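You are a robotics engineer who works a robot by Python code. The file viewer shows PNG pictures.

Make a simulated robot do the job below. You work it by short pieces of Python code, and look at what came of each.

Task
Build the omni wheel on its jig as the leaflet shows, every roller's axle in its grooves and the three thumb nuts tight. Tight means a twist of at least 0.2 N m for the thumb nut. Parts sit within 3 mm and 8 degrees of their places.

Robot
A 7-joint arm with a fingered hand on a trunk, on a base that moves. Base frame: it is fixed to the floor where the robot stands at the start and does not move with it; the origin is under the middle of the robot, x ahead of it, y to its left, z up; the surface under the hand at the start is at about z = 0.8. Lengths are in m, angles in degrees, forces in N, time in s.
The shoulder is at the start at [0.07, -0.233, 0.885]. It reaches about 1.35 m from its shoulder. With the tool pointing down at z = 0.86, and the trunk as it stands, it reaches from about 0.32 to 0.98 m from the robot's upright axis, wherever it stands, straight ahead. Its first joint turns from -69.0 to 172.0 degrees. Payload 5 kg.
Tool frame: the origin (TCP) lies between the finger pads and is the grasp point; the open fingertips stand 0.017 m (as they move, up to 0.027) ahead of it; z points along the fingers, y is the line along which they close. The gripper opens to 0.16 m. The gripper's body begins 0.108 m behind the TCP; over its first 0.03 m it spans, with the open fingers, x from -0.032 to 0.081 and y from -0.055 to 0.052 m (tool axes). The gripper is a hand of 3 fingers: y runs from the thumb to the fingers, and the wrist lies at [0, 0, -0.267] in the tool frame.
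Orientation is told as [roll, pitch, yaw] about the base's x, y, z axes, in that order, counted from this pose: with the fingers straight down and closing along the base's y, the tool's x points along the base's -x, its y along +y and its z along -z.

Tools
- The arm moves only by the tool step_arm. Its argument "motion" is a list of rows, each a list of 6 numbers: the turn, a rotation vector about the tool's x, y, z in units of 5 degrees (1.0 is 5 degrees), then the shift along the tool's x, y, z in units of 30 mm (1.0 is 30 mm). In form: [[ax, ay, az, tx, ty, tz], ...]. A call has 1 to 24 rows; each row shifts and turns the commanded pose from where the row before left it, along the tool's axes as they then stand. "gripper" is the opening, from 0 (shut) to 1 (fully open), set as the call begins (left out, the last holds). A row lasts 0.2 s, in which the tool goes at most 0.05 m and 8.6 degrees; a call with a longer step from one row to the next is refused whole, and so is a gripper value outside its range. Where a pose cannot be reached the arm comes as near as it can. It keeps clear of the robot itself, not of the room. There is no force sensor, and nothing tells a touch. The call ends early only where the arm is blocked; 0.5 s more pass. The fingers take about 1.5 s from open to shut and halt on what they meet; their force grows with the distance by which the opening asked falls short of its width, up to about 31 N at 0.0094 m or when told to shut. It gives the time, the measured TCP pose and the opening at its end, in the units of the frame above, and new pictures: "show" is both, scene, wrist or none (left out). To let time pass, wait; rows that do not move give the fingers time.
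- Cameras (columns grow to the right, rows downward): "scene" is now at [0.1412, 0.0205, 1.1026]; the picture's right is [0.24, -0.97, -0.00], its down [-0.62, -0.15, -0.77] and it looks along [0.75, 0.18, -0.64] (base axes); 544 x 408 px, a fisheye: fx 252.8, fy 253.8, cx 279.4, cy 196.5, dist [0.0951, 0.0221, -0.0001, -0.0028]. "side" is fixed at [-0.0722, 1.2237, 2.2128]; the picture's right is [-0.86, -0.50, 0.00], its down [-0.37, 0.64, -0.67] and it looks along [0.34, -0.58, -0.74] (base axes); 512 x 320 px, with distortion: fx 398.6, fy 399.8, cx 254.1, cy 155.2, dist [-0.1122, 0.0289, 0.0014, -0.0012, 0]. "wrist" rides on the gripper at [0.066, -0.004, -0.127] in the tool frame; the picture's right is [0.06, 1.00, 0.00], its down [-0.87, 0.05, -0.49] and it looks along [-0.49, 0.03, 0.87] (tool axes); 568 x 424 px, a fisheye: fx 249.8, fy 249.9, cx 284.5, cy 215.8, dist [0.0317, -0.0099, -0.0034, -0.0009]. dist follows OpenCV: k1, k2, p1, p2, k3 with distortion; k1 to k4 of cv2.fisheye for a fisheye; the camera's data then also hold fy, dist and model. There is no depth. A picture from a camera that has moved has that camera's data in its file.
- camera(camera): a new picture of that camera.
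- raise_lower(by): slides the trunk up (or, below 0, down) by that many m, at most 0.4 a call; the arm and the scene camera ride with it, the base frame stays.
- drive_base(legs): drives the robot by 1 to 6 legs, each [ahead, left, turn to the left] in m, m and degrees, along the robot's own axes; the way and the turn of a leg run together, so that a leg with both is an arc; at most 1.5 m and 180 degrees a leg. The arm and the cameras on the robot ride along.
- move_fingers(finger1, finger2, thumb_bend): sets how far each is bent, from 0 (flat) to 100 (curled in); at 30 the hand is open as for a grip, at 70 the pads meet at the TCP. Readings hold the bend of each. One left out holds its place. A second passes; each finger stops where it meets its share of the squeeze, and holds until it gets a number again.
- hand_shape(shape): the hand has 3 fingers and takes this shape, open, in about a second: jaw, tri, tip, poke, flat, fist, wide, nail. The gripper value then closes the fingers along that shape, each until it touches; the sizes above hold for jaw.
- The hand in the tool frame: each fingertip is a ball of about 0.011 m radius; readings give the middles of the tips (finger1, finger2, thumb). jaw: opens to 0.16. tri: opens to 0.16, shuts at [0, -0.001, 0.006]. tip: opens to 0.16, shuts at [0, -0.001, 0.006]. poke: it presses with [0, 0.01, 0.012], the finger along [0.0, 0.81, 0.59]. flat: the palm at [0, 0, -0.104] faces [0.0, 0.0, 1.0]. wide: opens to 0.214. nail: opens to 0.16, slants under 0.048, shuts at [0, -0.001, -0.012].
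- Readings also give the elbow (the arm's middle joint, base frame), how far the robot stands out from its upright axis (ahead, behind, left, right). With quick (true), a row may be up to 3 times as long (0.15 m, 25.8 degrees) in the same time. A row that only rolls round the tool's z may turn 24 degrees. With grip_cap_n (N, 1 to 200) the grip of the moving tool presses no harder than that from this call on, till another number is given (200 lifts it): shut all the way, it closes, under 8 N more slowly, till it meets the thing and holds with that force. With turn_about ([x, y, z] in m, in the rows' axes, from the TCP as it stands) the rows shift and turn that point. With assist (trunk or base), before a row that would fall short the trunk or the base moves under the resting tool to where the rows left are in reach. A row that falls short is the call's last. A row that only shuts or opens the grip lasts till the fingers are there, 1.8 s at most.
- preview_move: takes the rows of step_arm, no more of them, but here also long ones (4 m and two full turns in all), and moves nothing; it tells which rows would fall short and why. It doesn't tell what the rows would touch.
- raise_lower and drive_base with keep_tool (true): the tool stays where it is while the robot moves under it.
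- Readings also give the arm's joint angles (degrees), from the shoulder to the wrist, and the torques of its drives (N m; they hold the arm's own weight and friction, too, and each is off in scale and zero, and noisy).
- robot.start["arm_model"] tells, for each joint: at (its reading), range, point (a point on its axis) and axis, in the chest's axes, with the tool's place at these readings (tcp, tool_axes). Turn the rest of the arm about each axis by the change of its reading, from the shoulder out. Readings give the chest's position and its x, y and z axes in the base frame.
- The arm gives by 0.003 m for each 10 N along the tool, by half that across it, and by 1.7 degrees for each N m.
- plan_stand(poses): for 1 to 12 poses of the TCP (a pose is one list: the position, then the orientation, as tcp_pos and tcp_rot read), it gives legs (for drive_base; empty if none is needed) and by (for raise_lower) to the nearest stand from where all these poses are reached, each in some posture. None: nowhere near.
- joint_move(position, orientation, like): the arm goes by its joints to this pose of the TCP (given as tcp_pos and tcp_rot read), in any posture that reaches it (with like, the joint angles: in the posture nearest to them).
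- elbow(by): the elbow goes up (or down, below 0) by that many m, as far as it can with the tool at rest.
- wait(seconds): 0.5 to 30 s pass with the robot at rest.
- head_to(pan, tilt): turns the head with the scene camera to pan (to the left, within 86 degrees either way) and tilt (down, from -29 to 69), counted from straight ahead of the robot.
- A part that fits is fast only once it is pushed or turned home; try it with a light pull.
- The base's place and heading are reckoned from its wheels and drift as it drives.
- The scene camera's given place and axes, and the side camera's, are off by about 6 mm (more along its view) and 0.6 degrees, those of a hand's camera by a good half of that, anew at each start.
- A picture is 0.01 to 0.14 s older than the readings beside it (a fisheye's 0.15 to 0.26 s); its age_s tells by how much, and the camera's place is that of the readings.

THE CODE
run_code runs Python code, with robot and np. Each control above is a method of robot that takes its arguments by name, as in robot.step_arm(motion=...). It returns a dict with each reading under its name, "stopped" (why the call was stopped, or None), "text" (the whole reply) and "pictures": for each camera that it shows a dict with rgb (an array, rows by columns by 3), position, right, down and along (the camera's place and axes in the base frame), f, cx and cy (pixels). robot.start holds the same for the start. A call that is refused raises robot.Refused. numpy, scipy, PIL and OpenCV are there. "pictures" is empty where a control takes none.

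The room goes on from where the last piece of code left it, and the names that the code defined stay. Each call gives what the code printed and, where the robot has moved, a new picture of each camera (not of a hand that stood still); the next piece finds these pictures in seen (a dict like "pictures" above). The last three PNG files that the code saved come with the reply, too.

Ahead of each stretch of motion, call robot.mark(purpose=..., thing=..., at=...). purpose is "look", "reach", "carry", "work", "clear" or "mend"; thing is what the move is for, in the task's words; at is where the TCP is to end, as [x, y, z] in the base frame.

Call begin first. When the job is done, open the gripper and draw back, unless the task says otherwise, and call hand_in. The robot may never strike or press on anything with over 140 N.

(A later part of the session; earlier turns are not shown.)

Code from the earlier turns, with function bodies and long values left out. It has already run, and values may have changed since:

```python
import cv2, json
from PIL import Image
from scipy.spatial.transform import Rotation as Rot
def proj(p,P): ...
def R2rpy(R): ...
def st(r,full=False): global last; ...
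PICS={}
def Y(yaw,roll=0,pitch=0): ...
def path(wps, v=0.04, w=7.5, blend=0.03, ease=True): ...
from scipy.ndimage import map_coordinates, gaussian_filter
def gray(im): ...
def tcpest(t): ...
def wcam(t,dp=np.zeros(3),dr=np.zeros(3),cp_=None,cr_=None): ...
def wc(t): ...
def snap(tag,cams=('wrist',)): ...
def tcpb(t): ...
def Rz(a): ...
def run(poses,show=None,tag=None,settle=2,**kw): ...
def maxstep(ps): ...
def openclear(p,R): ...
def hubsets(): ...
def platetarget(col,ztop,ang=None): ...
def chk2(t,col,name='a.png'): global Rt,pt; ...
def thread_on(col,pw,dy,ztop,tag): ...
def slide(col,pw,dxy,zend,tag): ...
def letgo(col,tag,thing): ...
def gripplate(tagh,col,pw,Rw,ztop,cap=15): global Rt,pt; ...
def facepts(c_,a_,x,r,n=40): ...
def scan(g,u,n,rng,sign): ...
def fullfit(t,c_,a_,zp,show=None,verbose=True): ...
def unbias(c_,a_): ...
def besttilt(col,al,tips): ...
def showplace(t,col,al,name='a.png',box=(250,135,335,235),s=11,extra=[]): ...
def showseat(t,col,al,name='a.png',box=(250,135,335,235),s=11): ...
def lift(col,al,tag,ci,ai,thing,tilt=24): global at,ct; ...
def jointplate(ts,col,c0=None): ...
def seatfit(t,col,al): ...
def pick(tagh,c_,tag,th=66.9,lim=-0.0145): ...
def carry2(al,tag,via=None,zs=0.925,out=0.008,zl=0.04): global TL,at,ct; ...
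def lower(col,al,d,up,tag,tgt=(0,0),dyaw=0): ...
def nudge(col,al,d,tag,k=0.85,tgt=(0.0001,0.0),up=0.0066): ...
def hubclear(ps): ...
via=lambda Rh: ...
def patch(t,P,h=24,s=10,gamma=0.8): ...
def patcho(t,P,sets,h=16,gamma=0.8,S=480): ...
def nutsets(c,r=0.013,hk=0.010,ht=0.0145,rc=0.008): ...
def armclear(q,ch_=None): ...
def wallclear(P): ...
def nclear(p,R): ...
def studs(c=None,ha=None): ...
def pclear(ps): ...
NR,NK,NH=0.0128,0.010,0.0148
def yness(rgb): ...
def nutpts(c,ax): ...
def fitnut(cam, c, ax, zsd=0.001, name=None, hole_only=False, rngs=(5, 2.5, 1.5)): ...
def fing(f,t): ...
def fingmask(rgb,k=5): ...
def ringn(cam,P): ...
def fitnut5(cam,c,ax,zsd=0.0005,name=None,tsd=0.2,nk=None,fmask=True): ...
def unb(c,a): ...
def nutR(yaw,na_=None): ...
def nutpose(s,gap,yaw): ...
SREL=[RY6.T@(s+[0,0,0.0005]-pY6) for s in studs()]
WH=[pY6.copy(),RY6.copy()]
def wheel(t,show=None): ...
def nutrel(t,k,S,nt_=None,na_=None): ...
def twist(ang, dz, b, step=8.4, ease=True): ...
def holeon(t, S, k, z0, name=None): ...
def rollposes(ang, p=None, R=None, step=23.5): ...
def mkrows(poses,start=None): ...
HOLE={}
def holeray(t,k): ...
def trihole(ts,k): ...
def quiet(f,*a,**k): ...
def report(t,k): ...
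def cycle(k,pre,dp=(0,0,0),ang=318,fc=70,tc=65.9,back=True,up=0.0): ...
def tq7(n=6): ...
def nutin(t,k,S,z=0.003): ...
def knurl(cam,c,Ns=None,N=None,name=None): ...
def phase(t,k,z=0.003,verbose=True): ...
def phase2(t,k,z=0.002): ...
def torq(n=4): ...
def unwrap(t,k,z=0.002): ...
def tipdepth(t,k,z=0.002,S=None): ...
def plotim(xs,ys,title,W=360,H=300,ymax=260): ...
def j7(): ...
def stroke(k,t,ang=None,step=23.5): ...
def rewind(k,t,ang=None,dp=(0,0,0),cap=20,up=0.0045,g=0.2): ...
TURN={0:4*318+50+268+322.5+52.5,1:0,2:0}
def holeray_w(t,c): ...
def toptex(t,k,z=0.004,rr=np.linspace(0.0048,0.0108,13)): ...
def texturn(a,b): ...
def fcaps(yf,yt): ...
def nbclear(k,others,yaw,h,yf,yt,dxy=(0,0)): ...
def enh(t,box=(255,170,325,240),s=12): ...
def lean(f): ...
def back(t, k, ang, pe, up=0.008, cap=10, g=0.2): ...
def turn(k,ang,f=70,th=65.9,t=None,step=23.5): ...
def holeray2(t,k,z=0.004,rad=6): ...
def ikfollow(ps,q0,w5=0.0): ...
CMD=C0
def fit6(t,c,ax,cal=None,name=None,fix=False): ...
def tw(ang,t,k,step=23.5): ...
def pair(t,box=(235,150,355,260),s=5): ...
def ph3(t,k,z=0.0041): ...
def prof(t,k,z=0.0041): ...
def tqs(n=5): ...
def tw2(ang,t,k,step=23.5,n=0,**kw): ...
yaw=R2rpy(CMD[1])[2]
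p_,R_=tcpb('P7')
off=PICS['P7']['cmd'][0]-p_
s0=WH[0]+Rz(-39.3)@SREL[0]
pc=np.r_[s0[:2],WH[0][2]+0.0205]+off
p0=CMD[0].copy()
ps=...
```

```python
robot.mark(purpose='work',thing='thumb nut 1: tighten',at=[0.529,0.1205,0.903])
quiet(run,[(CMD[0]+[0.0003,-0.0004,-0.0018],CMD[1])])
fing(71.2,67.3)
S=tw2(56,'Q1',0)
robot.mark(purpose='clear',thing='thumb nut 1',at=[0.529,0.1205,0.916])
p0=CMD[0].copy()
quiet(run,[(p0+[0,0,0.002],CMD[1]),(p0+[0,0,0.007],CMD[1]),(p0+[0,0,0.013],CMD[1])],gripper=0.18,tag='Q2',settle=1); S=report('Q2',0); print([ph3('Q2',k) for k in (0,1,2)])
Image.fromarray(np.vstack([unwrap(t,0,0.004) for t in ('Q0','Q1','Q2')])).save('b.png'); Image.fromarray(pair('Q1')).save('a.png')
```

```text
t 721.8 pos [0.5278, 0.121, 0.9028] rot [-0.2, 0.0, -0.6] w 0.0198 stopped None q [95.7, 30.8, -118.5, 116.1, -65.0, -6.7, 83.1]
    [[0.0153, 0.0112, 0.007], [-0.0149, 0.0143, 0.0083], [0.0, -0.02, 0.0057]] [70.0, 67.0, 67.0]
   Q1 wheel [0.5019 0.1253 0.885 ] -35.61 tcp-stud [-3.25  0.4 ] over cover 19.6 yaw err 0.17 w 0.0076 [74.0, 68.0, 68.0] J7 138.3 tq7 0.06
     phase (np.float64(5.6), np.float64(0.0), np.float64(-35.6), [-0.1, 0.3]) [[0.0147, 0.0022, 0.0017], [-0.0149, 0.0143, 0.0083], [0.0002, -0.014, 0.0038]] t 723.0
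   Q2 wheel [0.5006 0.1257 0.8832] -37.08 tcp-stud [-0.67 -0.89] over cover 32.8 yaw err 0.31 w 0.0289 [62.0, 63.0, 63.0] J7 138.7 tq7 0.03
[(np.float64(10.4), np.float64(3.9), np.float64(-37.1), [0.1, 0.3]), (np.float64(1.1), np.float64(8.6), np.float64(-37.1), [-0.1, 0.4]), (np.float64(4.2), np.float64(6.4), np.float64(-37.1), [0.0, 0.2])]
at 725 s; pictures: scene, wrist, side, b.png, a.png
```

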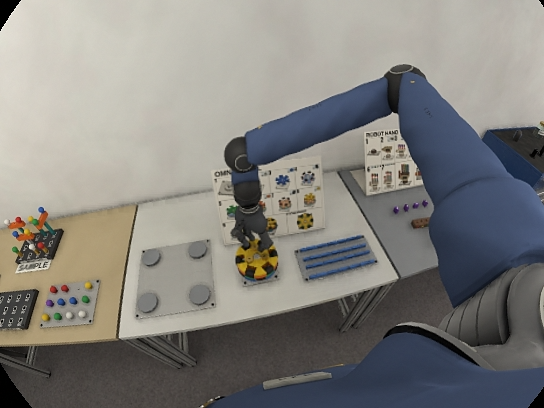

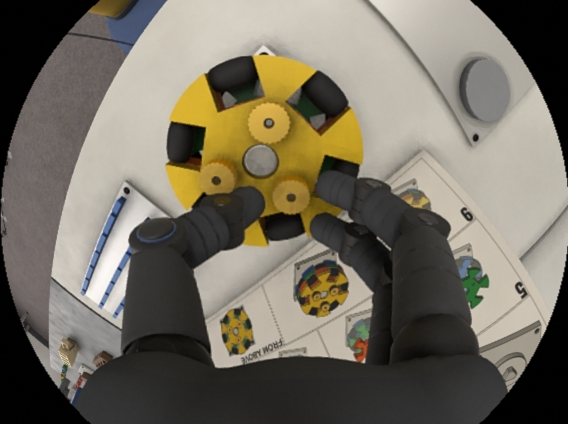

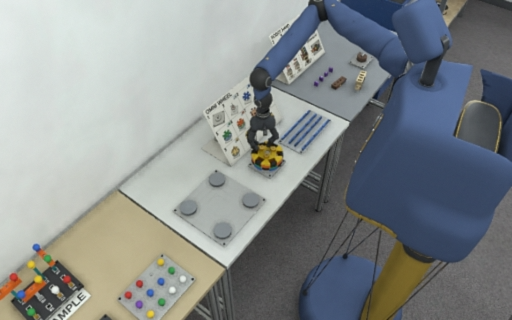

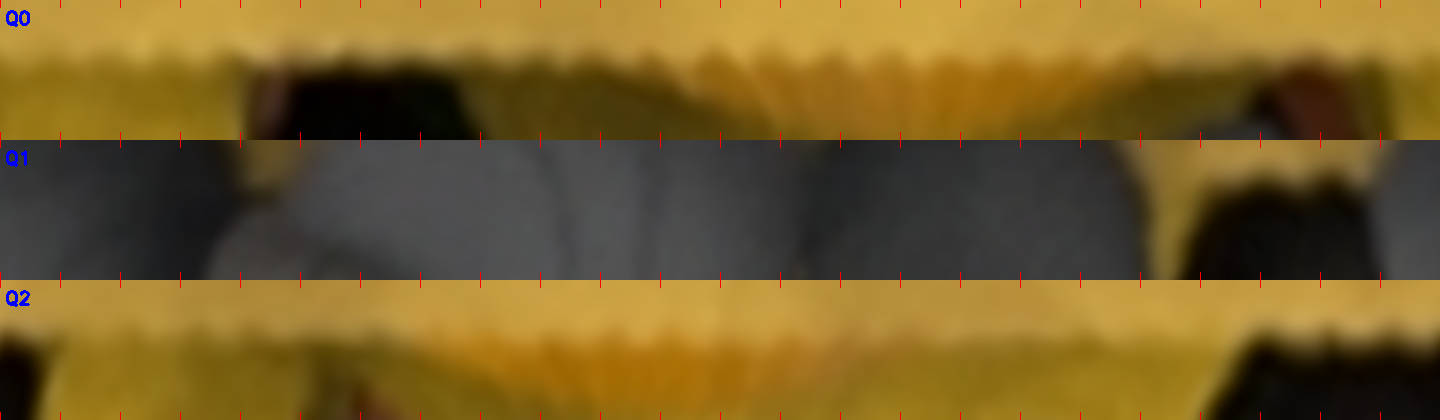

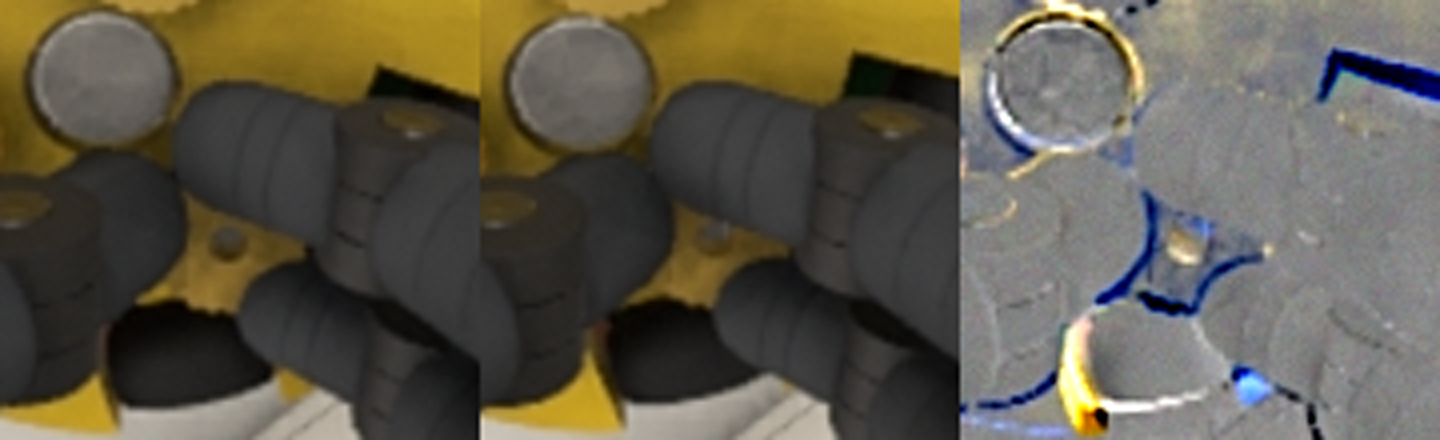

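```python
def planeview(t,z=0.803,c=(0.5,0.12),half=0.33,res=0.001):
    cam=wcam(t,np.zeros(3),np.zeros(3)); n=int(2*half/res); g=(np.arange(n)-n/2)*res; X,Y_=np.meshgrid(g+c[0],g+c[1]); P=np.c_[X.ravel(),Y_.ravel(),np.full(X.size,z)]; u=proj(cam,P)
    im=gray(cam['rgb']); v=map_coordinates(im,[u[:,1],u[:,0]],order=1).reshape(n,n)
    hand=np.zeros(im.shape,np.uint8); hand[340:]=1; hand[165:,110:470]=1; hand=map_coordinates(hand.astype(float),[u[:,1],u[:,0]],order=0,cval=1).reshape(n,n)
    ok=(np.hypot(u[:,0]-284.5,u[:,1]-215.8)<270).reshape(n,n)&(hand<0.5)&(X<0.577+(Y_+0.19)*0.134-0.01)&(X>0.385+(Y_-0.12)*0.12)
    wc_=np.array([0.5,0.125,0.883]); s=(z-cam['position'][2])/(0.883-cam['position'][2]); cs=cam['position']+(wc_-cam['position'])*s
    ok&=(np.hypot(X-cs[0],Y_-cs[1])>0.085*s)&(np.hypot(X-0.5,Y_-0.125)>0.085)
    return (v-gaussian_filter(v,6)).astype(np.float32),cv2.erode(ok.astype(np.uint8),np.ones((15,15)))
def dyaw(a,b):
    A,ma=planeview(a); B,mb=planeview(b); m=ma&mb; W=np.eye(2,3,dtype=np.float32)
    cc,W=cv2.findTransformECC(A*m,B,W,cv2.MOTION_EUCLIDEAN,(3,200,1e-7),m,3); d=np.degrees(np.arctan2(W[1,0],W[0,0]))
    ya=np.degrees(Rot.from_matrix(tcpest(a)[1]@tcpest(b)[1].T).as_rotvec()[2])
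    print(a,b,'cc',round(cc,2),'yaw loaded - free: readings',round(ya,2),'pictures',round(ya+d,2),'-> N m',round((ya+d)/1.7,2),'px',int(m.sum())); return np.clip(128+3*np.hstack([A*m,B*m]),0,255).astype(np.uint8)
ims=[]
for a,b in (('P6d','P7'),('N6d','N7'),('Q1','Q2'),('L0','L1'),('I4','I5'),('H5','H6'),('J4','J6')):
    try: ims.append(dyaw(a,b))
    except Exception as e: print(a,b,'failed')
Image.fromarray(np.vstack(ims[:2])).save('a.png')
W0=[WH[0].copy(),WH[1].copy()]; Image.fromarray(np.vstack([unwrap(t,0,0.004) for t in ('Q0','Q1e','Q1','Q2')])).save('b.png'); print(ph3('Q1e',1),ph3('Q1',1)); WH[0],WH[1]=W0
```

```text
P6d P7 cc 0.82 yaw loaded - free: readings 0.37 pictures 0.36 -> N m 0.21 px 35694
N6d N7 cc 0.97 yaw loaded - free: readings 0.1 pictures 1.4 -> N m 0.82 px 15519
Q1 Q2 cc 0.98 yaw loaded - free: readings -0.14 pictures -0.14 -> N m -0.09 px 22443
L0 L1 cc 0.99 yaw loaded - free: readings 0.0 pictures -0.05 -> N m -0.03 px 13514
I4 I5 cc 0.99 yaw loaded - free: readings 0.13 pictures -0.03 -> N m -0.02 px 12236
H5 H6 cc 0.99 yaw loaded - free: readings 0.36 pictures -0.03 -> N m -0.02 px 11923
J4 J6 cc 0.99 yaw loaded - free: readings -0.02 pictures 0.26 -> N m 0.15 px 28175
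(np.float64(1.2), np.float64(8.8), np.float64(-39.8), [0.2, 0.5]) (np.float64(6.2), np.float64(7.9), np.float64(-40.7), [-0.4, -1.9])
at 725 s; pictures: a.png, b.png
```

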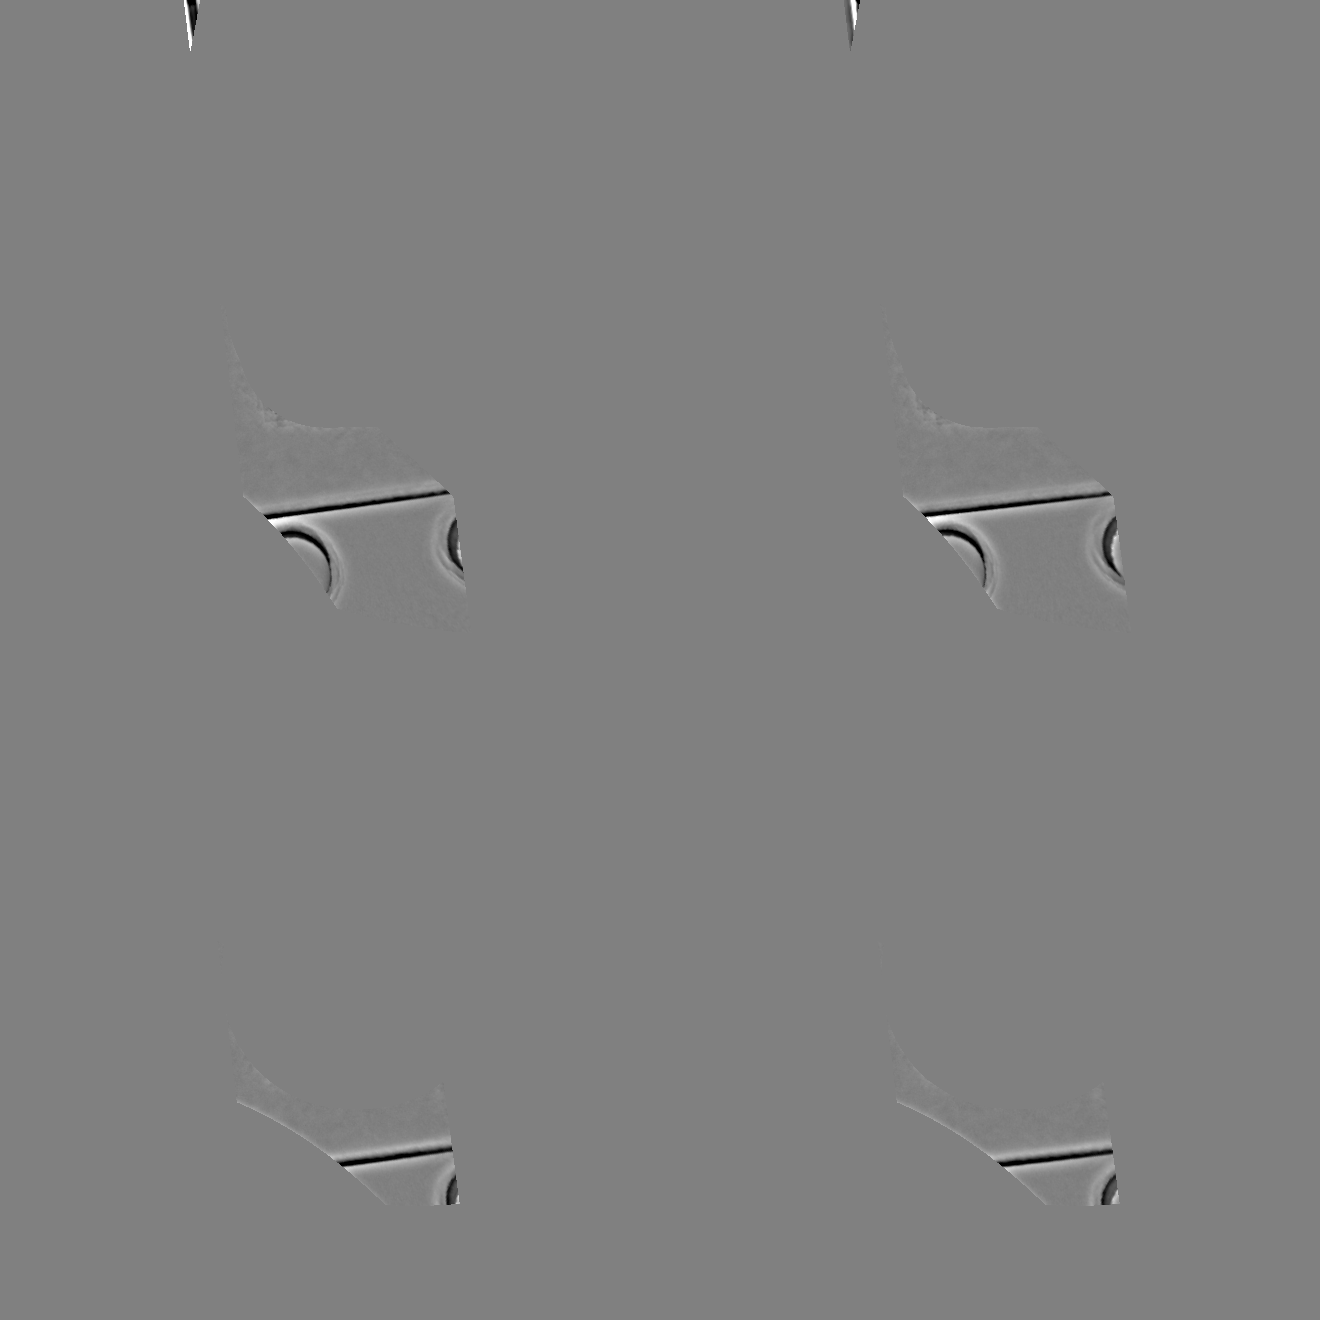

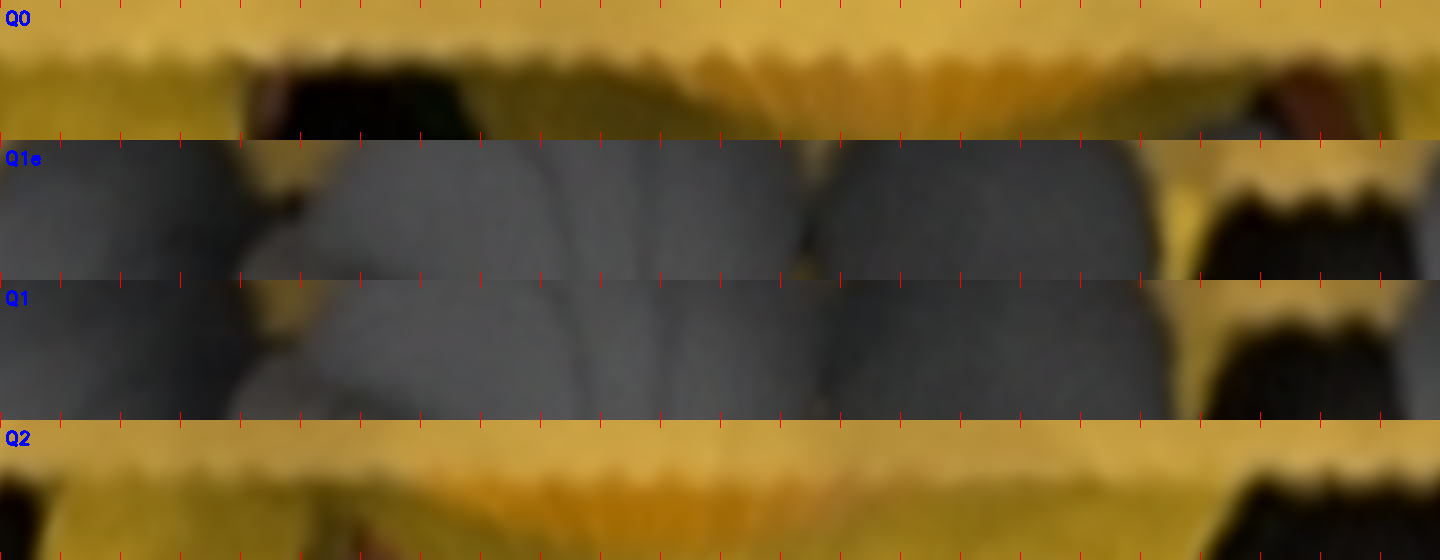

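```python
def over_nut(k,tprev,yaw0,t,h=0.0197,g=0.18):
    global ps
    quiet(wheel,tprev); p_,R_=tcpb(tprev); off=PICS[tprev]['cmd'][0]-p_
    s0=WH[0]+Rz(-39.0)@SREL[k]; pc=np.r_[s0[:2],WH[0][2]+h]+off
    p0=CMD[0].copy(); y0=R2rpy(CMD[1])[2]; dy=yaw0-y0; top=max(p0[2],pc[2]+0.022)
    w=[(np.r_[p0[:2]+(pc-p0)[:2]*0.03,top],Y(y0+np.sign(dy)*min(8,abs(dy)*0.2)))]
    if abs(dy)>100: w.append((np.r_[(p0+pc)[:2]/2,top+0.002],Y(y0+dy/2)))
    w+=[(np.r_[pc[:2]+(p0-pc)[:2]*0.03,top],Y(yaw0-np.sign(dy)*min(6,abs(dy)*0.15))),(pc+[0,0,0.008],Y(yaw0))]
    ps=path(w,v=0.012,w=8.3,blend=0.008)+[(pc+[0,0,0.003],Y(yaw0)),(pc,Y(yaw0))]; print(len(ps),maxstep(ps),min(pclear(ps)))
    quiet(run,ps,gripper=g,grip_cap_n=200,tag=t,settle=1); S=report(t,k); print([ph3(t,j) for j in (k,)]); return S
robot.mark(purpose='reach',thing='thumb nut 3',at=[0.4885,0.153,0.903])
S=over_nut(1,'Q2',-20,'Q3')
```

```text
10 [ 6.3 10.5] 93
   Q3 wheel [0.5002 0.126  0.8841] -36.98 tcp-stud [1.33 0.76] over cover 19.3 yaw err 0.29 w 0.0282 [63.0, 63.0, 63.0] J7 108.1 tq7 0.26
[(np.float64(1.1), np.float64(5.4), np.float64(-37.0), [0.1, 0.2])]
at 728 s; pictures: scene, wrist, side
```

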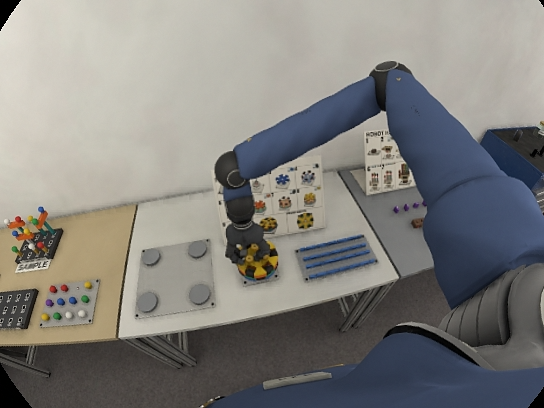

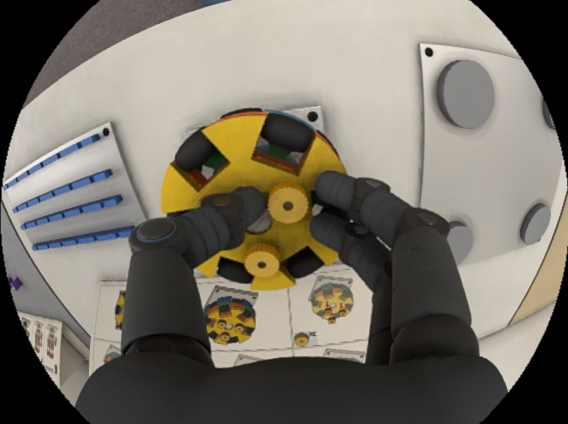

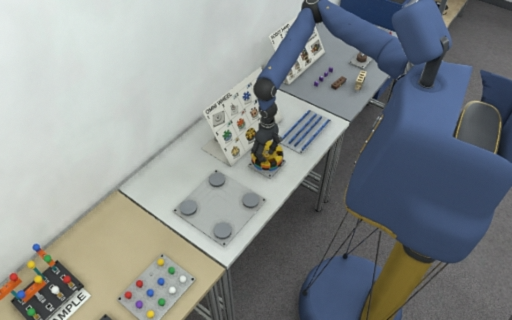

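```python
def firm(k,ang,t,t2,name,at):
    robot.mark(purpose='work',thing=name+': tighten',at=at)
    fing(71.2,67.3); S=tw2(ang,t,k)
    robot.mark(purpose='clear',thing=name,at=[at[0],at[1],at[2]+0.013])
    p0=CMD[0].copy()
    quiet(run,[(p0+[0,0,0.002],CMD[1]),(p0+[0,0,0.007],CMD[1]),(p0+[0,0,0.013],CMD[1])],gripper=0.18,tag=t2,settle=1); S=report(t2,k); print([ph3(t2,j) for j in (k,)])
    Image.fromarray(pair(t)).save('a.png')
firm(1,50,'Q4','Q5','thumb nut 3',[0.4885,0.153,0.903])
W0=[WH[0].copy(),WH[1].copy()]; Image.fromarray(np.vstack([unwrap(t,1,0.004) for t in ('Q3','Q4e','Q4','Q5')])).save('b.png'); WH[0],WH[1]=W0
```

```text
t 729.4 pos [0.4894, 0.156, 0.902] rot [0.0, 0.0, -19.8] w 0.0194 stopped None q [92.8, 28.6, -115.6, 119.5, -67.6, -9.9, 108.2]
    [[0.0154, 0.0102, 0.0055], [-0.0146, 0.0088, 0.0048], [0.0005, -0.0208, 0.0048]] [70.0, 71.0, 66.0]
   Q4 wheel [0.4997 0.1251 0.8822] -39.86 tcp-stud [0.76 0.4 ] over cover 20.7 yaw err -0.01 w 0.021 [69.0, 71.0, 67.0] J7 157.5 tq7 0.24
     phase (np.float64(2.3), np.float64(7.4), np.float64(-39.9), [0.1, 0.4]) [[0.015, 0.0128, 0.0058], [-0.015, 0.008, 0.0069], [-0.0004, -0.0199, 0.0059]] t 730.5
   Q5 wheel [0.5004 0.1256 0.8832] -38.38 tcp-stud [ 0.43 -0.52] over cover 32.7 yaw err 0.21 w 0.028 [63.0, 63.0, 63.0] J7 157.9 tq7 0.12
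[(np.float64(7.7), np.float64(4.7), np.float64(-38.4), [0.1, 0.3])]
at 732 s; pictures: scene, wrist, side, a.png, b.png
```

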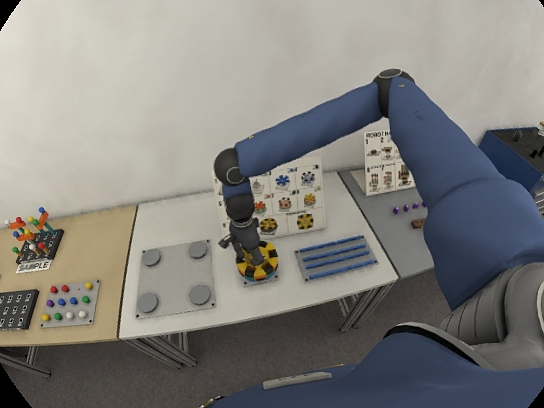

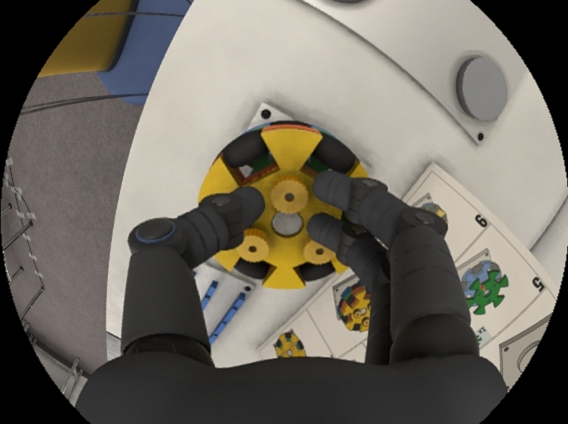

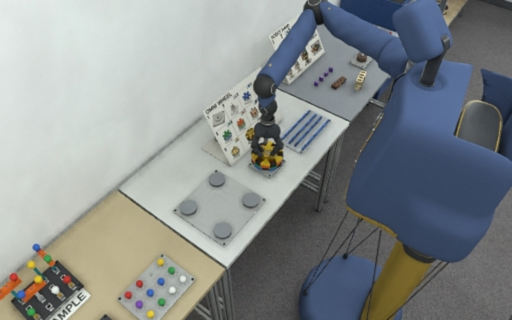

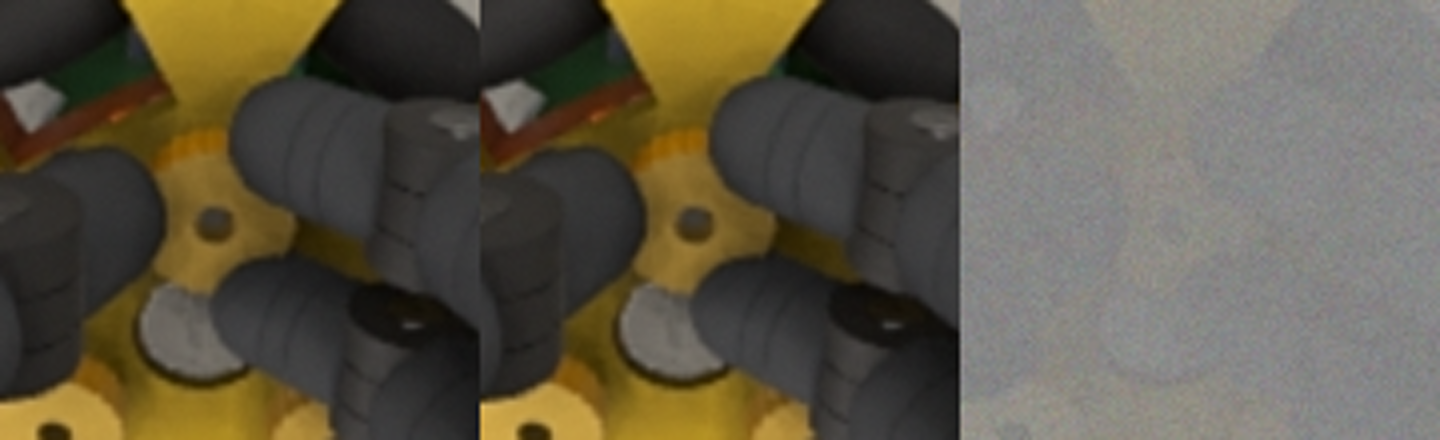

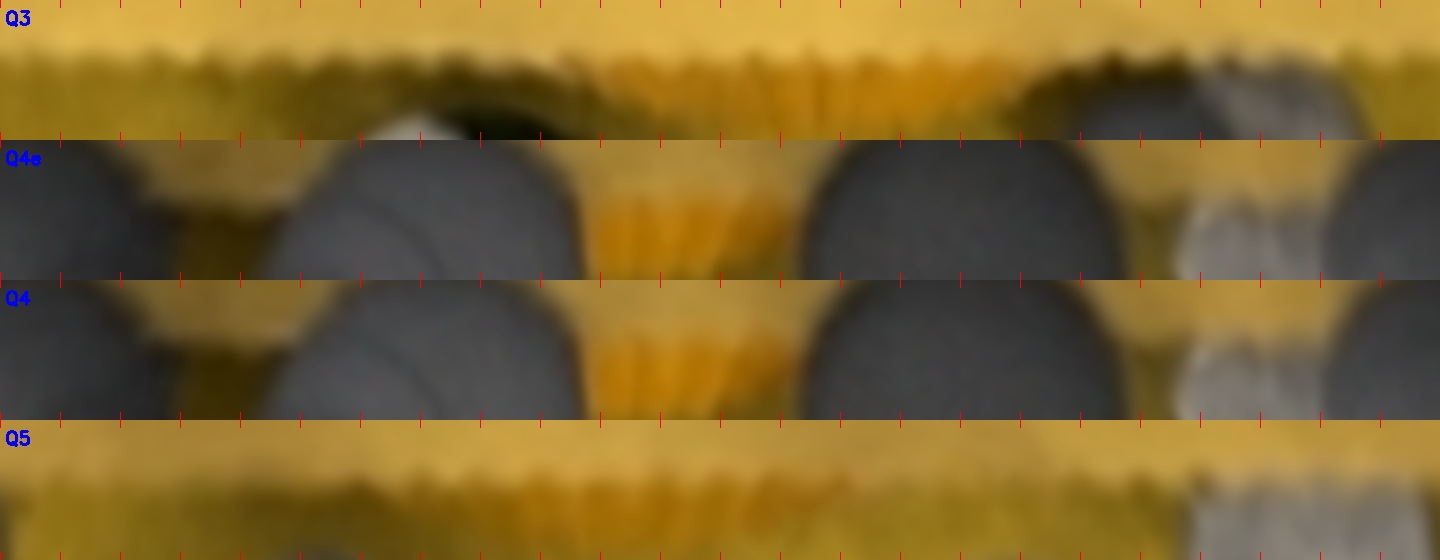

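```python
import warnings; warnings.filterwarnings('ignore')
W0=[WH[0].copy(),WH[1].copy()]
def unwrap2(t,k,a0=0,a1=360):
    ph,amp,ang,dx=ph3(t,k); o,v=HOLE[t,k]; x=o+v*(0.015-o[2])/v[2]; c=WH[0]+WH[1]@x; cam=wc(t)
    a=np.radians(np.arange(a0,a1,0.25)+ang); rr=np.linspace(NR-0.003,NR+0.003,50)
    P=np.array([c+r*np.c_[np.cos(a),np.sin(a),0*a] for r in rr]); u=proj(cam,P.reshape(-1,3))
    im=np.stack([map_coordinates(cam['rgb'][...,i].astype(float),[u[:,1],u[:,0]],order=3).reshape(len(rr),-1) for i in range(3)],-1)
    im=np.clip(im*1.3,0,255).astype(np.uint8); im=cv2.resize(im,(1440,100)); st_=int(60*360/(a1-a0)); im[:8,::st_]=(255,0,0); im[-8:,::st_]=(255,0,0); cv2.putText(im,f'{t} {ph} a{amp} w{ang}',(5,24),0,0.6,(0,0,255),2); return im
for k,ts in ((0,['H0','H1','H2','H3','H4','H5','H6','H7','H8','H9','I1','I2','I3','I4','I5','I7','J0','J1','J2','J3','J4','J6','K0','K1','K2','L0','L1','Q0','Q1e','Q1','Q2']),(2,['N4','N5a','N5b','N5','N6a','N6b','N6c','N6d','N7']),(1,['P5a','P5','P6a','P6b','P6c','P6d','P7','Q3','Q4','Q5'])):
    for t in ts:
        try:
            WH[0],WH[1]=W0[0].copy(),Rz(-38.5); r=PICS[t]['r']; o=ph3(t,k); print(k,t,'yaw',r['tcp_rot'][2],'phase',o[0],'amp',o[1],'wheel',o[2],o[3],'tips',[round(f[1]*1e3,1) for f in r['fingertips']])
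        except Exception as e: print(t,'x')
WH[0],WH[1]=W0[0].copy(),Rz(-38.5)
Image.fromarray(np.vstack([unwrap2(t,0) for t in ('Q0','Q1e','Q1','Q2')]+[unwrap2(t,1) for t in ('P6c','P7','Q3','Q4','Q5')])).save('a.png'); WH[0],WH[1]=W0
```

```text
0 H0 yaw -120.0 phase 11.3 amp 5.9 wheel -36.4 [-0.3, 0.1] tips [25.2, 24.4, -30.7]
0 H1 yaw -120.0 phase 8.0 amp 6.3 wheel -38.1 [-0.4, 0.3] tips [10.7, 12.5, -21.9]
0 H2 yaw 134.6 phase 9.9 amp 8.6 wheel -38.3 [-0.8, 0.5] tips [11.4, 12.4, -21.0]
0 H3 yaw 30.1 phase 8.6 amp 4.9 wheel -39.7 [-0.4, 0.3] tips [12.6, 12.9, -22.3]
0 H4 yaw -74.3 phase 7.7 amp 5.5 wheel -39.8 [-0.4, 0.2] tips [13.2, 11.2, -21.1]
0 H5 yaw -82.1 phase 4.1 amp 5.2 wheel -39.7 [-0.5, 0.0] tips [13.2, 13.5, -22.5]
0 H6 yaw -82.6 phase 3.2 amp 5.7 wheel -39.5 [-0.4, 0.1] tips [26.0, 26.8, -28.0]
0 H7 yaw 22.4 phase 3.4 amp 5.4 wheel -39.4 [-0.5, 0.0] tips [26.0, 26.8, -28.0]
0 H8 yaw 22.3 phase 14.6 amp 7.5 wheel -38.7 [-0.4, 0.2] tips [12.3, 10.6, -21.4]
0 H9 yaw -30.0 phase 6.7 amp 5.2 wheel -39.7 [-0.5, 0.3] tips [10.1, 10.6, -20.5]
0 I1 yaw -77.6 phase 4.3 amp 6.0 wheel -39.5 [-0.4, 0.3] tips [12.1, 12.7, -21.9]
0 I2 yaw -119.1 phase 4.5 amp 6.3 wheel -39.6 [-0.5, 0.2] tips [26.6, 27.1, -28.6]
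0 I3 yaw -74.2 phase 9.7 amp 5.7 wheel -39.8 [-0.5, 0.3] tips [12.6, 11.4, -20.6]
0 I4 yaw -80.1 phase 3.3 amp 5.9 wheel -39.7 [-0.5, 0.4] tips [12.6, 11.4, -20.6]
0 I5 yaw -80.3 phase 2.3 amp 5.3 wheel -39.6 [-0.5, 0.4] tips [27.4, 25.8, -27.6]
0 I7 yaw -120.1 phase 2.3 amp 6.0 wheel -39.6 [-0.5, 0.3] tips [27.4, 25.8, -27.6]
0 J0 yaw -120.1 phase 6.1 amp 6.4 wheel -38.2 [-0.5, 0.3] tips [9.8, 9.9, -18.4]
0 J1 yaw -125.2 phase 5.9 amp 4.8 wheel -39.8 [-0.5, 0.4] tips [8.1, 7.7, -18.4]
0 J2 yaw -130.2 phase 2.4 amp 5.0 wheel -39.8 [-0.3, 0.2] tips [9.8, 9.8, -18.9]
0 J3 yaw -135.3 phase 2.0 amp 7.4 wheel -38.9 [-0.4, 0.2] tips [9.0, 7.2, -18.0]
0 J4 yaw -140.3 phase 9.6 amp 7.4 wheel -39.9 [-0.4, 0.3] tips [8.1, 10.4, -19.8]
0 J6 yaw -140.2 phase 6.0 amp 7.1 wheel -39.5 [-0.4, 0.2] tips [26.3, 26.0, -28.0]
0 K0 yaw -140.2 phase 6.2 amp 5.5 wheel -39.6 [-0.3, 0.3] tips [14.9, 15.6, -21.6]
0 K1 yaw 161.9 phase 6.1 amp 10.7 wheel -39.7 [-0.0, 0.3] tips [9.5, 14.2, -24.2]
0 K2 yaw 119.0 phase 6.6 amp 10.7 wheel -37.2 [-0.1, -0.1] tips [8.8, 13.5, -23.3]
0 L0 yaw 51.4 phase 6.2 amp 0.0 wheel -36.2 [-0.4, 0.3] tips [9.3, 14.6, -19.2]
0 L1 yaw 51.4 phase 14.2 amp 5.9 wheel -39.2 [-0.1, -0.1] tips [29.6, 29.7, -31.5]
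0 Q0 yaw -0.7 phase 5.5 amp 5.0 wheel -38.6 [0.0, 0.2] tips [24.5, 25.6, -27.4]
0 Q1e yaw -56.8 phase 9.8 amp 0.0 wheel -39.8 [0.0, 0.5] tips [2.2, 14.3, -14.0]
0 Q1 yaw -56.8 phase 5.6 amp 0.0 wheel -35.6 [-0.1, 0.3] tips [2.2, 14.3, -14.0]
0 Q2 yaw -56.7 phase 10.4 amp 3.9 wheel -37.1 [0.1, 0.3] tips [26.0, 25.2, -26.9]
2 N4 yaw -117.9 phase 5.5 amp 6.9 wheel -37.2 [-0.2, -0.5] tips [27.2, 26.3, -27.5]
2 N5a yaw 38.9 phase 4.9 amp 4.7 wheel -38.3 [-0.1, -0.0] tips [8.7, 8.2, -20.1]
2 N5b yaw -68.8 phase 13.0 amp 3.9 wheel -38.5 [-0.1, -0.2] tips [12.0, 11.7, -22.1]
2 N5 yaw -117.5 phase 12.5 amp 6.2 wheel -38.3 [-0.3, 0.1] tips [27.1, 26.9, -28.5]
2 N6a yaw 130.1 phase 0.3 amp 11.3 wheel -39.9 [0.1, 0.1] tips [9.0, 12.1, -22.5]
2 N6b yaw 78.2 phase 9.0 amp 9.9 wheel -39.1 [-0.1, -0.3] tips [8.6, 14.1, -21.2]
2 N6c yaw -4.7 phase 9.4 amp 5.4 wheel -40.8 [-0.2, 0.1] tips [15.1, 7.7, -20.0]
2 N6d yaw -68.8 phase 0.2 amp 9.1 wheel -39.9 [-0.0, 0.0] tips [5.3, 11.1, -18.5]
2 N7 yaw -68.9 phase 3.4 amp 5.3 wheel -36.5 [-0.2, 0.0] tips [28.0, 27.3, -28.0]
1 P5a yaw -71.0 phase 7.9 amp 7.4 wheel -39.9 [0.3, 0.2] tips [12.1, 13.4, -21.4]
1 P5 yaw -125.6 phase 6.0 amp 6.0 wheel -38.9 [0.2, 0.2] tips [24.2, 25.4, -25.9]
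1 P6a yaw 130.3 phase 11.4 amp 8.8 wheel -37.7 [0.6, 0.1] tips [14.8, 14.1, -19.9]
1 P6b yaw 93.1 phase 5.1 amp 9.2 wheel -40.0 [0.3, -0.0] tips [8.0, 15.1, -24.0]
1 P6c yaw 82.4 phase 5.5 amp 6.7 wheel -39.0 [0.1, -0.1] tips [7.6, 11.0, -22.8]
1 P6d yaw -55.2 phase 14.2 amp 7.9 wheel -40.4 [0.6, 0.2] tips [0.2, 15.7, -22.0]
1 P7 yaw -55.6 phase 1.2 amp 4.6 wheel -38.6 [0.1, 0.3] tips [24.5, 25.6, -27.4]
1 Q3 yaw -19.7 phase 1.1 amp 5.4 wheel -37.0 [0.1, 0.2] tips [25.4, 25.2, -26.9]
1 Q4 yaw -70.0 phase 2.3 amp 7.4 wheel -39.9 [0.1, 0.4] tips [12.8, 8.0, -19.9]
1 Q5 yaw -69.8 phase 7.7 amp 4.7 wheel -38.4 [0.1, 0.3] tips [24.1, 23.5, -26.7]
at 732 s; pictures: a.png
```

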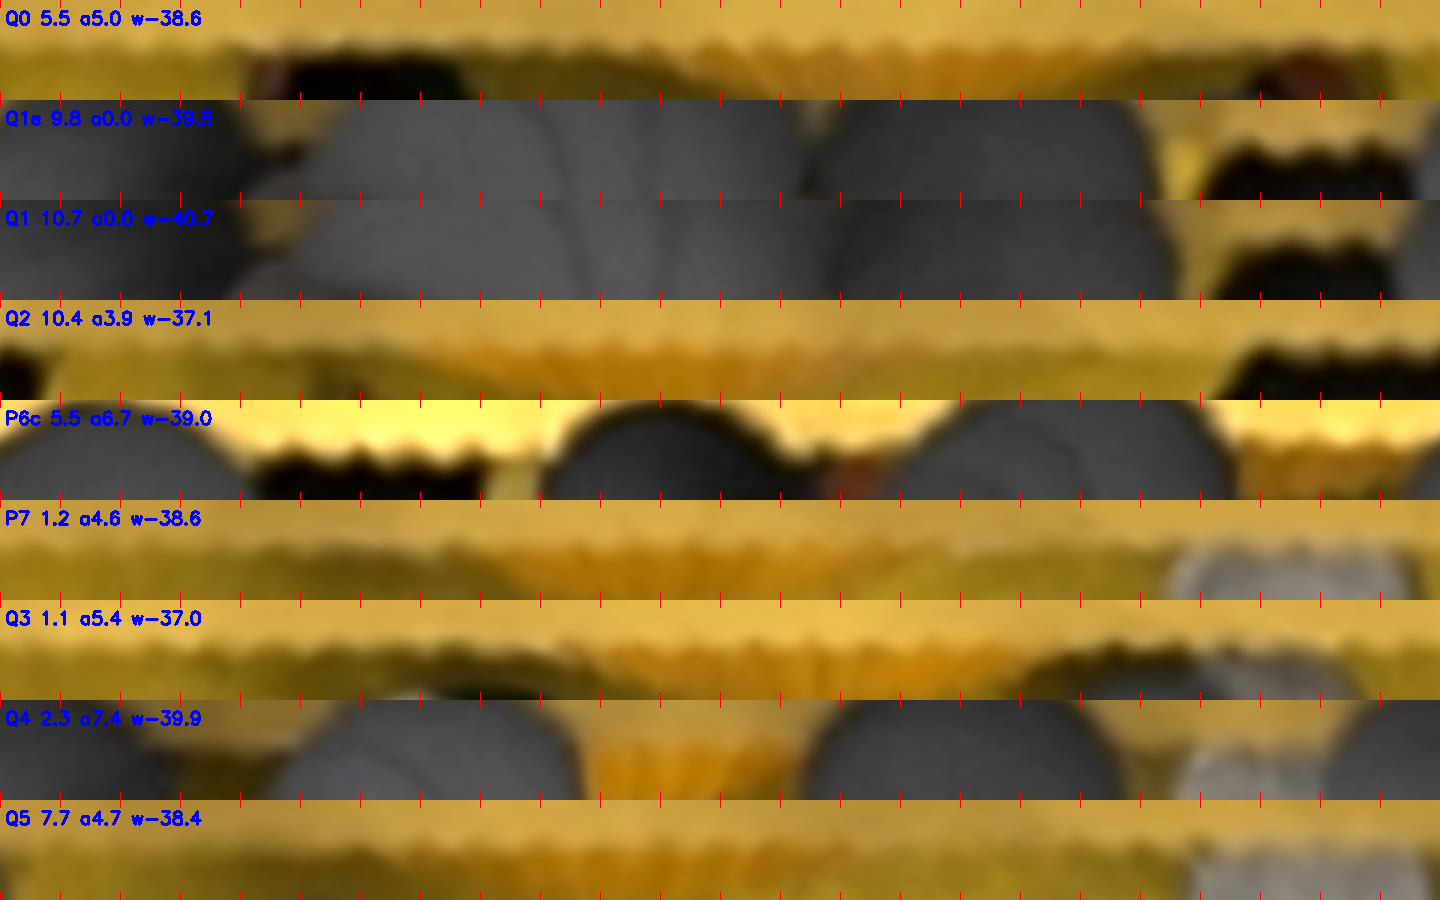

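```python
robot.mark(purpose='reach',thing='thumb nut 2',at=[0.481,0.102,0.903])
S=over_nut(2,'Q5',102,'R0',h=0.020); print([ph3('R0',j) for j in (0,1,2)])
```

```text
25 [8. 8.] 122
   R0 wheel [0.5    0.1251 0.8835] -38.34 tcp-stud [-0.34  1.21] over cover 20.1 yaw err 0.23 w 0.027 [63.0, 63.0, 63.0] J7 -16.0 tq7 0.3
[(np.float64(5.0), np.float64(9.2), np.float64(-38.3), [0.3, 0.2])]
[(np.float64(6.0), np.float64(6.0), np.float64(-38.3), [0.3, -2.1]), (np.float64(8.1), np.float64(7.0), np.float64(-38.3), [-0.0, 0.6]), (np.float64(5.0), np.float64(9.2), np.float64(-38.3), [0.3, 0.2])]
at 737 s; pictures: scene, wrist, side
```

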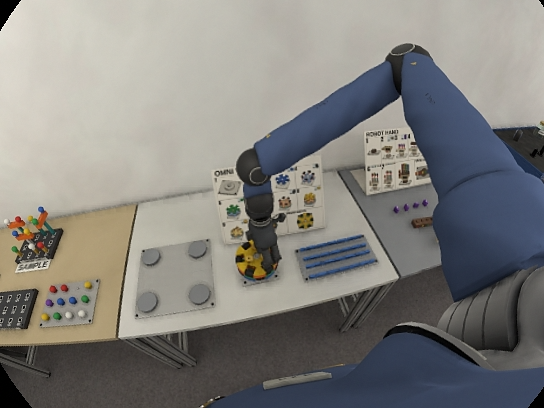

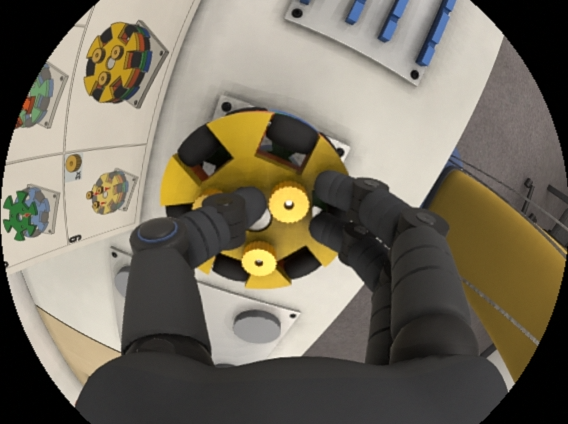

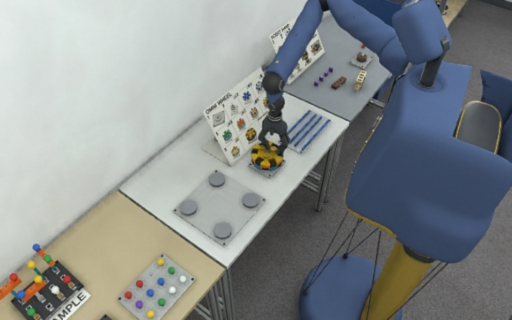

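```python
robot.mark(purpose='work',thing='thumb nut 2: check that it is tight',at=[0.481,0.102,0.903])
quiet(run,[(CMD[0]+[0,-0.0005,0],CMD[1])],grip_cap_n=10)
fing(69.6,65.7); quiet(snap,'R1'); report('R1',2); print('     phase',ph3('R1',2))
for i in range(4): S=tw2(6.5,f'R{i+2}',2)
W0=[WH[0].copy(),WH[1].copy()]; Image.fromarray(np.vstack([unwrap2(f'R{i}',2) for i in range(6)])).save('b.png'); WH[0],WH[1]=W0
```

```text
t 739.0 pos [0.4807, 0.1024, 0.9032] rot [0.0, 0.1, 102.4] w 0.0253 stopped None q [98.9, 31.5, -124.5, 122.4, -60.8, -9.1, -16.1]
    [[0.0153, 0.0149, 0.0069], [-0.0156, 0.0152, 0.0067], [0.0001, -0.022, 0.0052]] [67.0, 67.0, 65.0]
   R1 wheel [0.5    0.1252 0.8835] -38.29 tcp-stud [0.28 0.74] over cover 19.7 yaw err 0.25 w 0.0253 [67.0, 67.0, 65.0] J7 -16.1 tq7 0.25
     phase (np.float64(5.5), np.float64(10.2), np.float64(-38.3), [0.2, 0.2])
   R2 wheel [0.5001 0.1253 0.8829] -38.38 tcp-stud [-0.58  0.04] over cover 19.8 yaw err 0.41 w 0.0252 [69.0, 68.0, 65.0] J7 -9.7 tq7 0.25
     phase (np.float64(4.7), np.float64(8.7), np.float64(-38.4), [0.1, 0.2]) [[0.0147, 0.0125, 0.0077], [-0.0156, 0.0152, 0.0067], [0.0, -0.024, 0.0043]] t 739.8
   R3 wheel [0.5007 0.1248 0.8831] -38.59 tcp-stud [-0.1  -0.37] over cover 19.8 yaw err 0.76 w 0.0235 [69.0, 67.0, 65.0] J7 -3.5 tq7 0.19
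     phase (np.float64(4.7), np.float64(8.3), np.float64(-38.6), [0.2, 0.2]) [[0.0147, 0.0125, 0.0077], [-0.0152, 0.0156, 0.0068], [0.0001, -0.0219, 0.0053]] t 740.5
   R4 wheel [0.5006 0.1251 0.8832] -38.63 tcp-stud [-0.42 -0.69] over cover 19.5 yaw err 0.85 w 0.0234 [69.0, 68.0, 66.0] J7 3.0 tq7 0.39
     phase (np.float64(5.0), np.float64(11.5), np.float64(-38.6), [0.2, 0.0]) [[0.0154, 0.0125, 0.0055], [-0.0151, 0.0154, 0.0063], [0.0001, -0.0219, 0.0053]] t 741.2
   R5 wheel [0.5008 0.1249 0.8824] -40.26 tcp-stud [-0.05 -0.4 ] over cover 20.0 yaw err 0.39 w 0.0227 [69.0, 68.0, 66.0] J7 9.3 tq7 0.0
     phase (np.float64(5.4), np.float64(6.8), np.float64(-40.3), [0.2, 0.0]) [[0.0154, 0.0125, 0.0055], [-0.0151, 0.0154, 0.0063], [0.0, -0.0215, 0.0042]] t 741.9
at 742 s; pictures: scene, wrist, side, b.png
```

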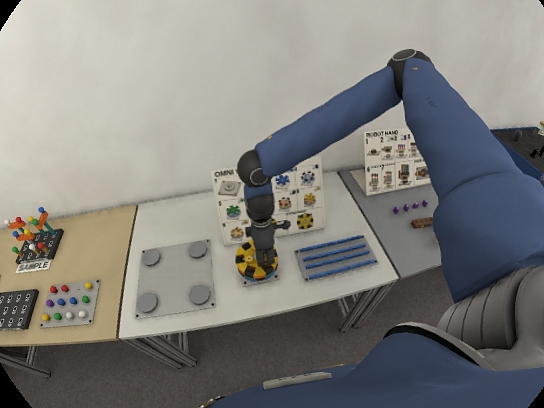

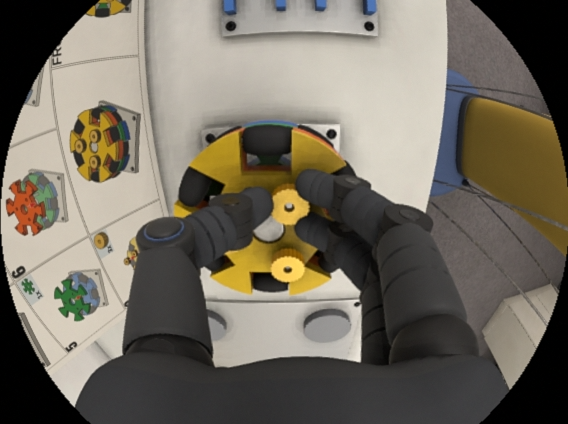

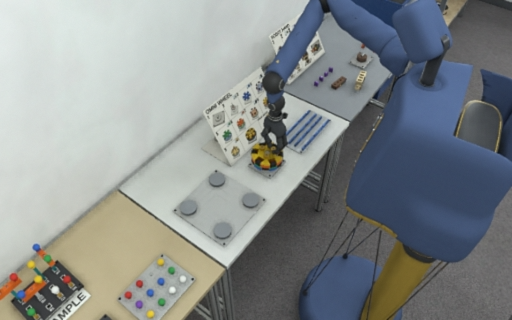

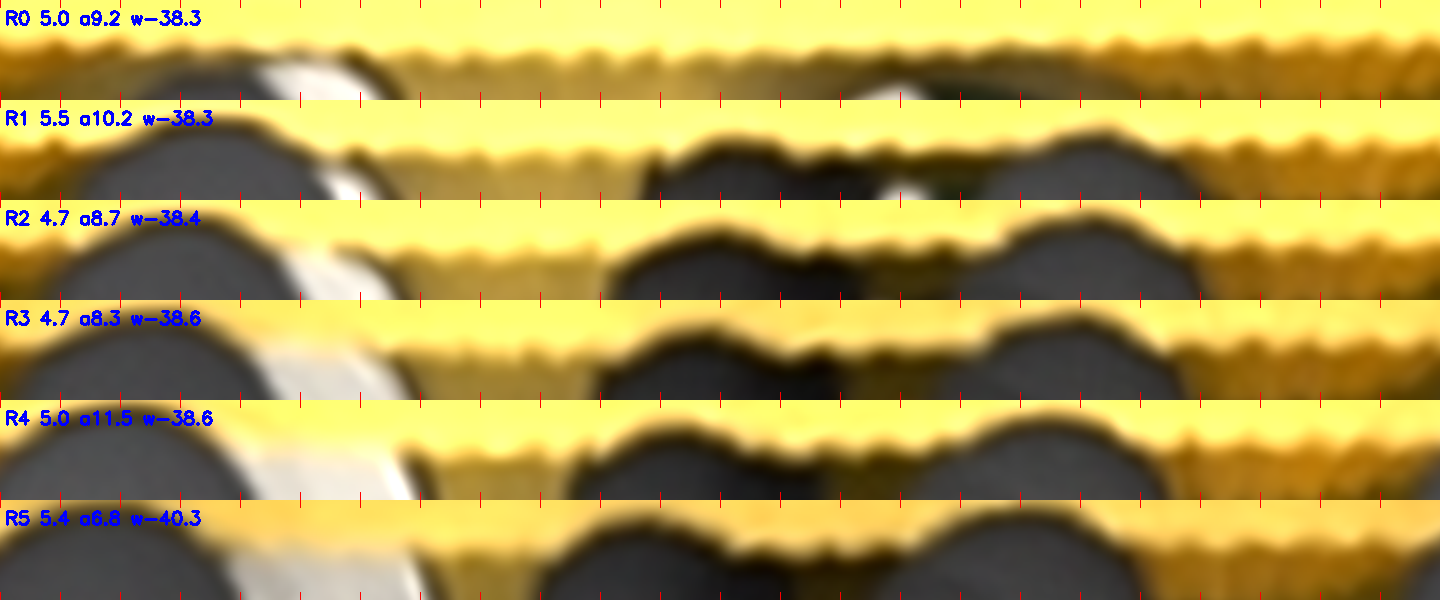

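```python
def finish(k,ang,t2,name,at,f=71.2,th=67.3):
    robot.mark(purpose='work',thing=name+': tighten',at=at)
    fing(f,th); quiet(run,rollposes(-ang,step=23.5)); r1=last; TURN[k]+=ang
    robot.mark(purpose='clear',thing=name,at=[at[0],at[1],at[2]+0.013])
    p0,R0=CMD[0].copy(),CMD[1].copy()
    quiet(run,[(p0+[0,0,0.002],R0@Rz(5)),(p0+[0,0,0.007],R0@Rz(6)),(p0+[0,0,0.013],R0@Rz(6))],gripper=0.18,tag=t2,settle=1)
    print('end of twist',r1['tcp_rot'],r1['joint torques'][6],r1['fingertips']); S=report(t2,k); print([ph3(t2,j) for j in (k,)])
quiet(run,[(CMD[0].copy(),CMD[1].copy())],grip_cap_n=200)
finish(2,29,'R6','thumb nut 2',[0.481,0.102,0.903])
W0=[WH[0].copy(),WH[1].copy()]; Image.fromarray(np.vstack([unwrap2(t,2) for t in ('R0','R5','R6')])).save('b.png'); WH[0],WH[1]=W0; print([ph3('R6',j) for j in (0,1)])
```

```text
t 743.8 pos [0.4815, 0.1012, 0.9023] rot [-0.3, 0.0, 76.4] w 0.0181 stopped None q [97.2, 32.3, -122.7, 122.2, -62.3, -10.1, 9.2]
    [[0.0144, 0.0107, 0.0043], [-0.016, 0.0141, 0.0058], [0.0, -0.0191, 0.0012]] [71.0, 68.0, 63.0]
end of twist [-0.6, -0.1, 47.3] 0.05 [[0.0149, 0.0074, 0.0042], [-0.0153, 0.0057, 0.003], [0.0005, -0.018, 0.0064]]
   R6 wheel [0.5003 0.1252 0.8833] -35.43 tcp-stud [-1.74  0.81] over cover 33.1 yaw err 0.42 w 0.0289 [63.0, 63.0, 63.0] J7 44.3 tq7 0.23
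[(np.float64(14.3), np.float64(5.4), np.float64(-35.4), [0.0, 0.2])]
[(np.float64(11.0), np.float64(3.7), np.float64(-35.4), [0.1, 0.3]), (np.float64(1.5), np.float64(0.4), np.float64(-35.4), [-1.3, -0.8])]
at 747 s; pictures: scene, wrist, side, b.png
```

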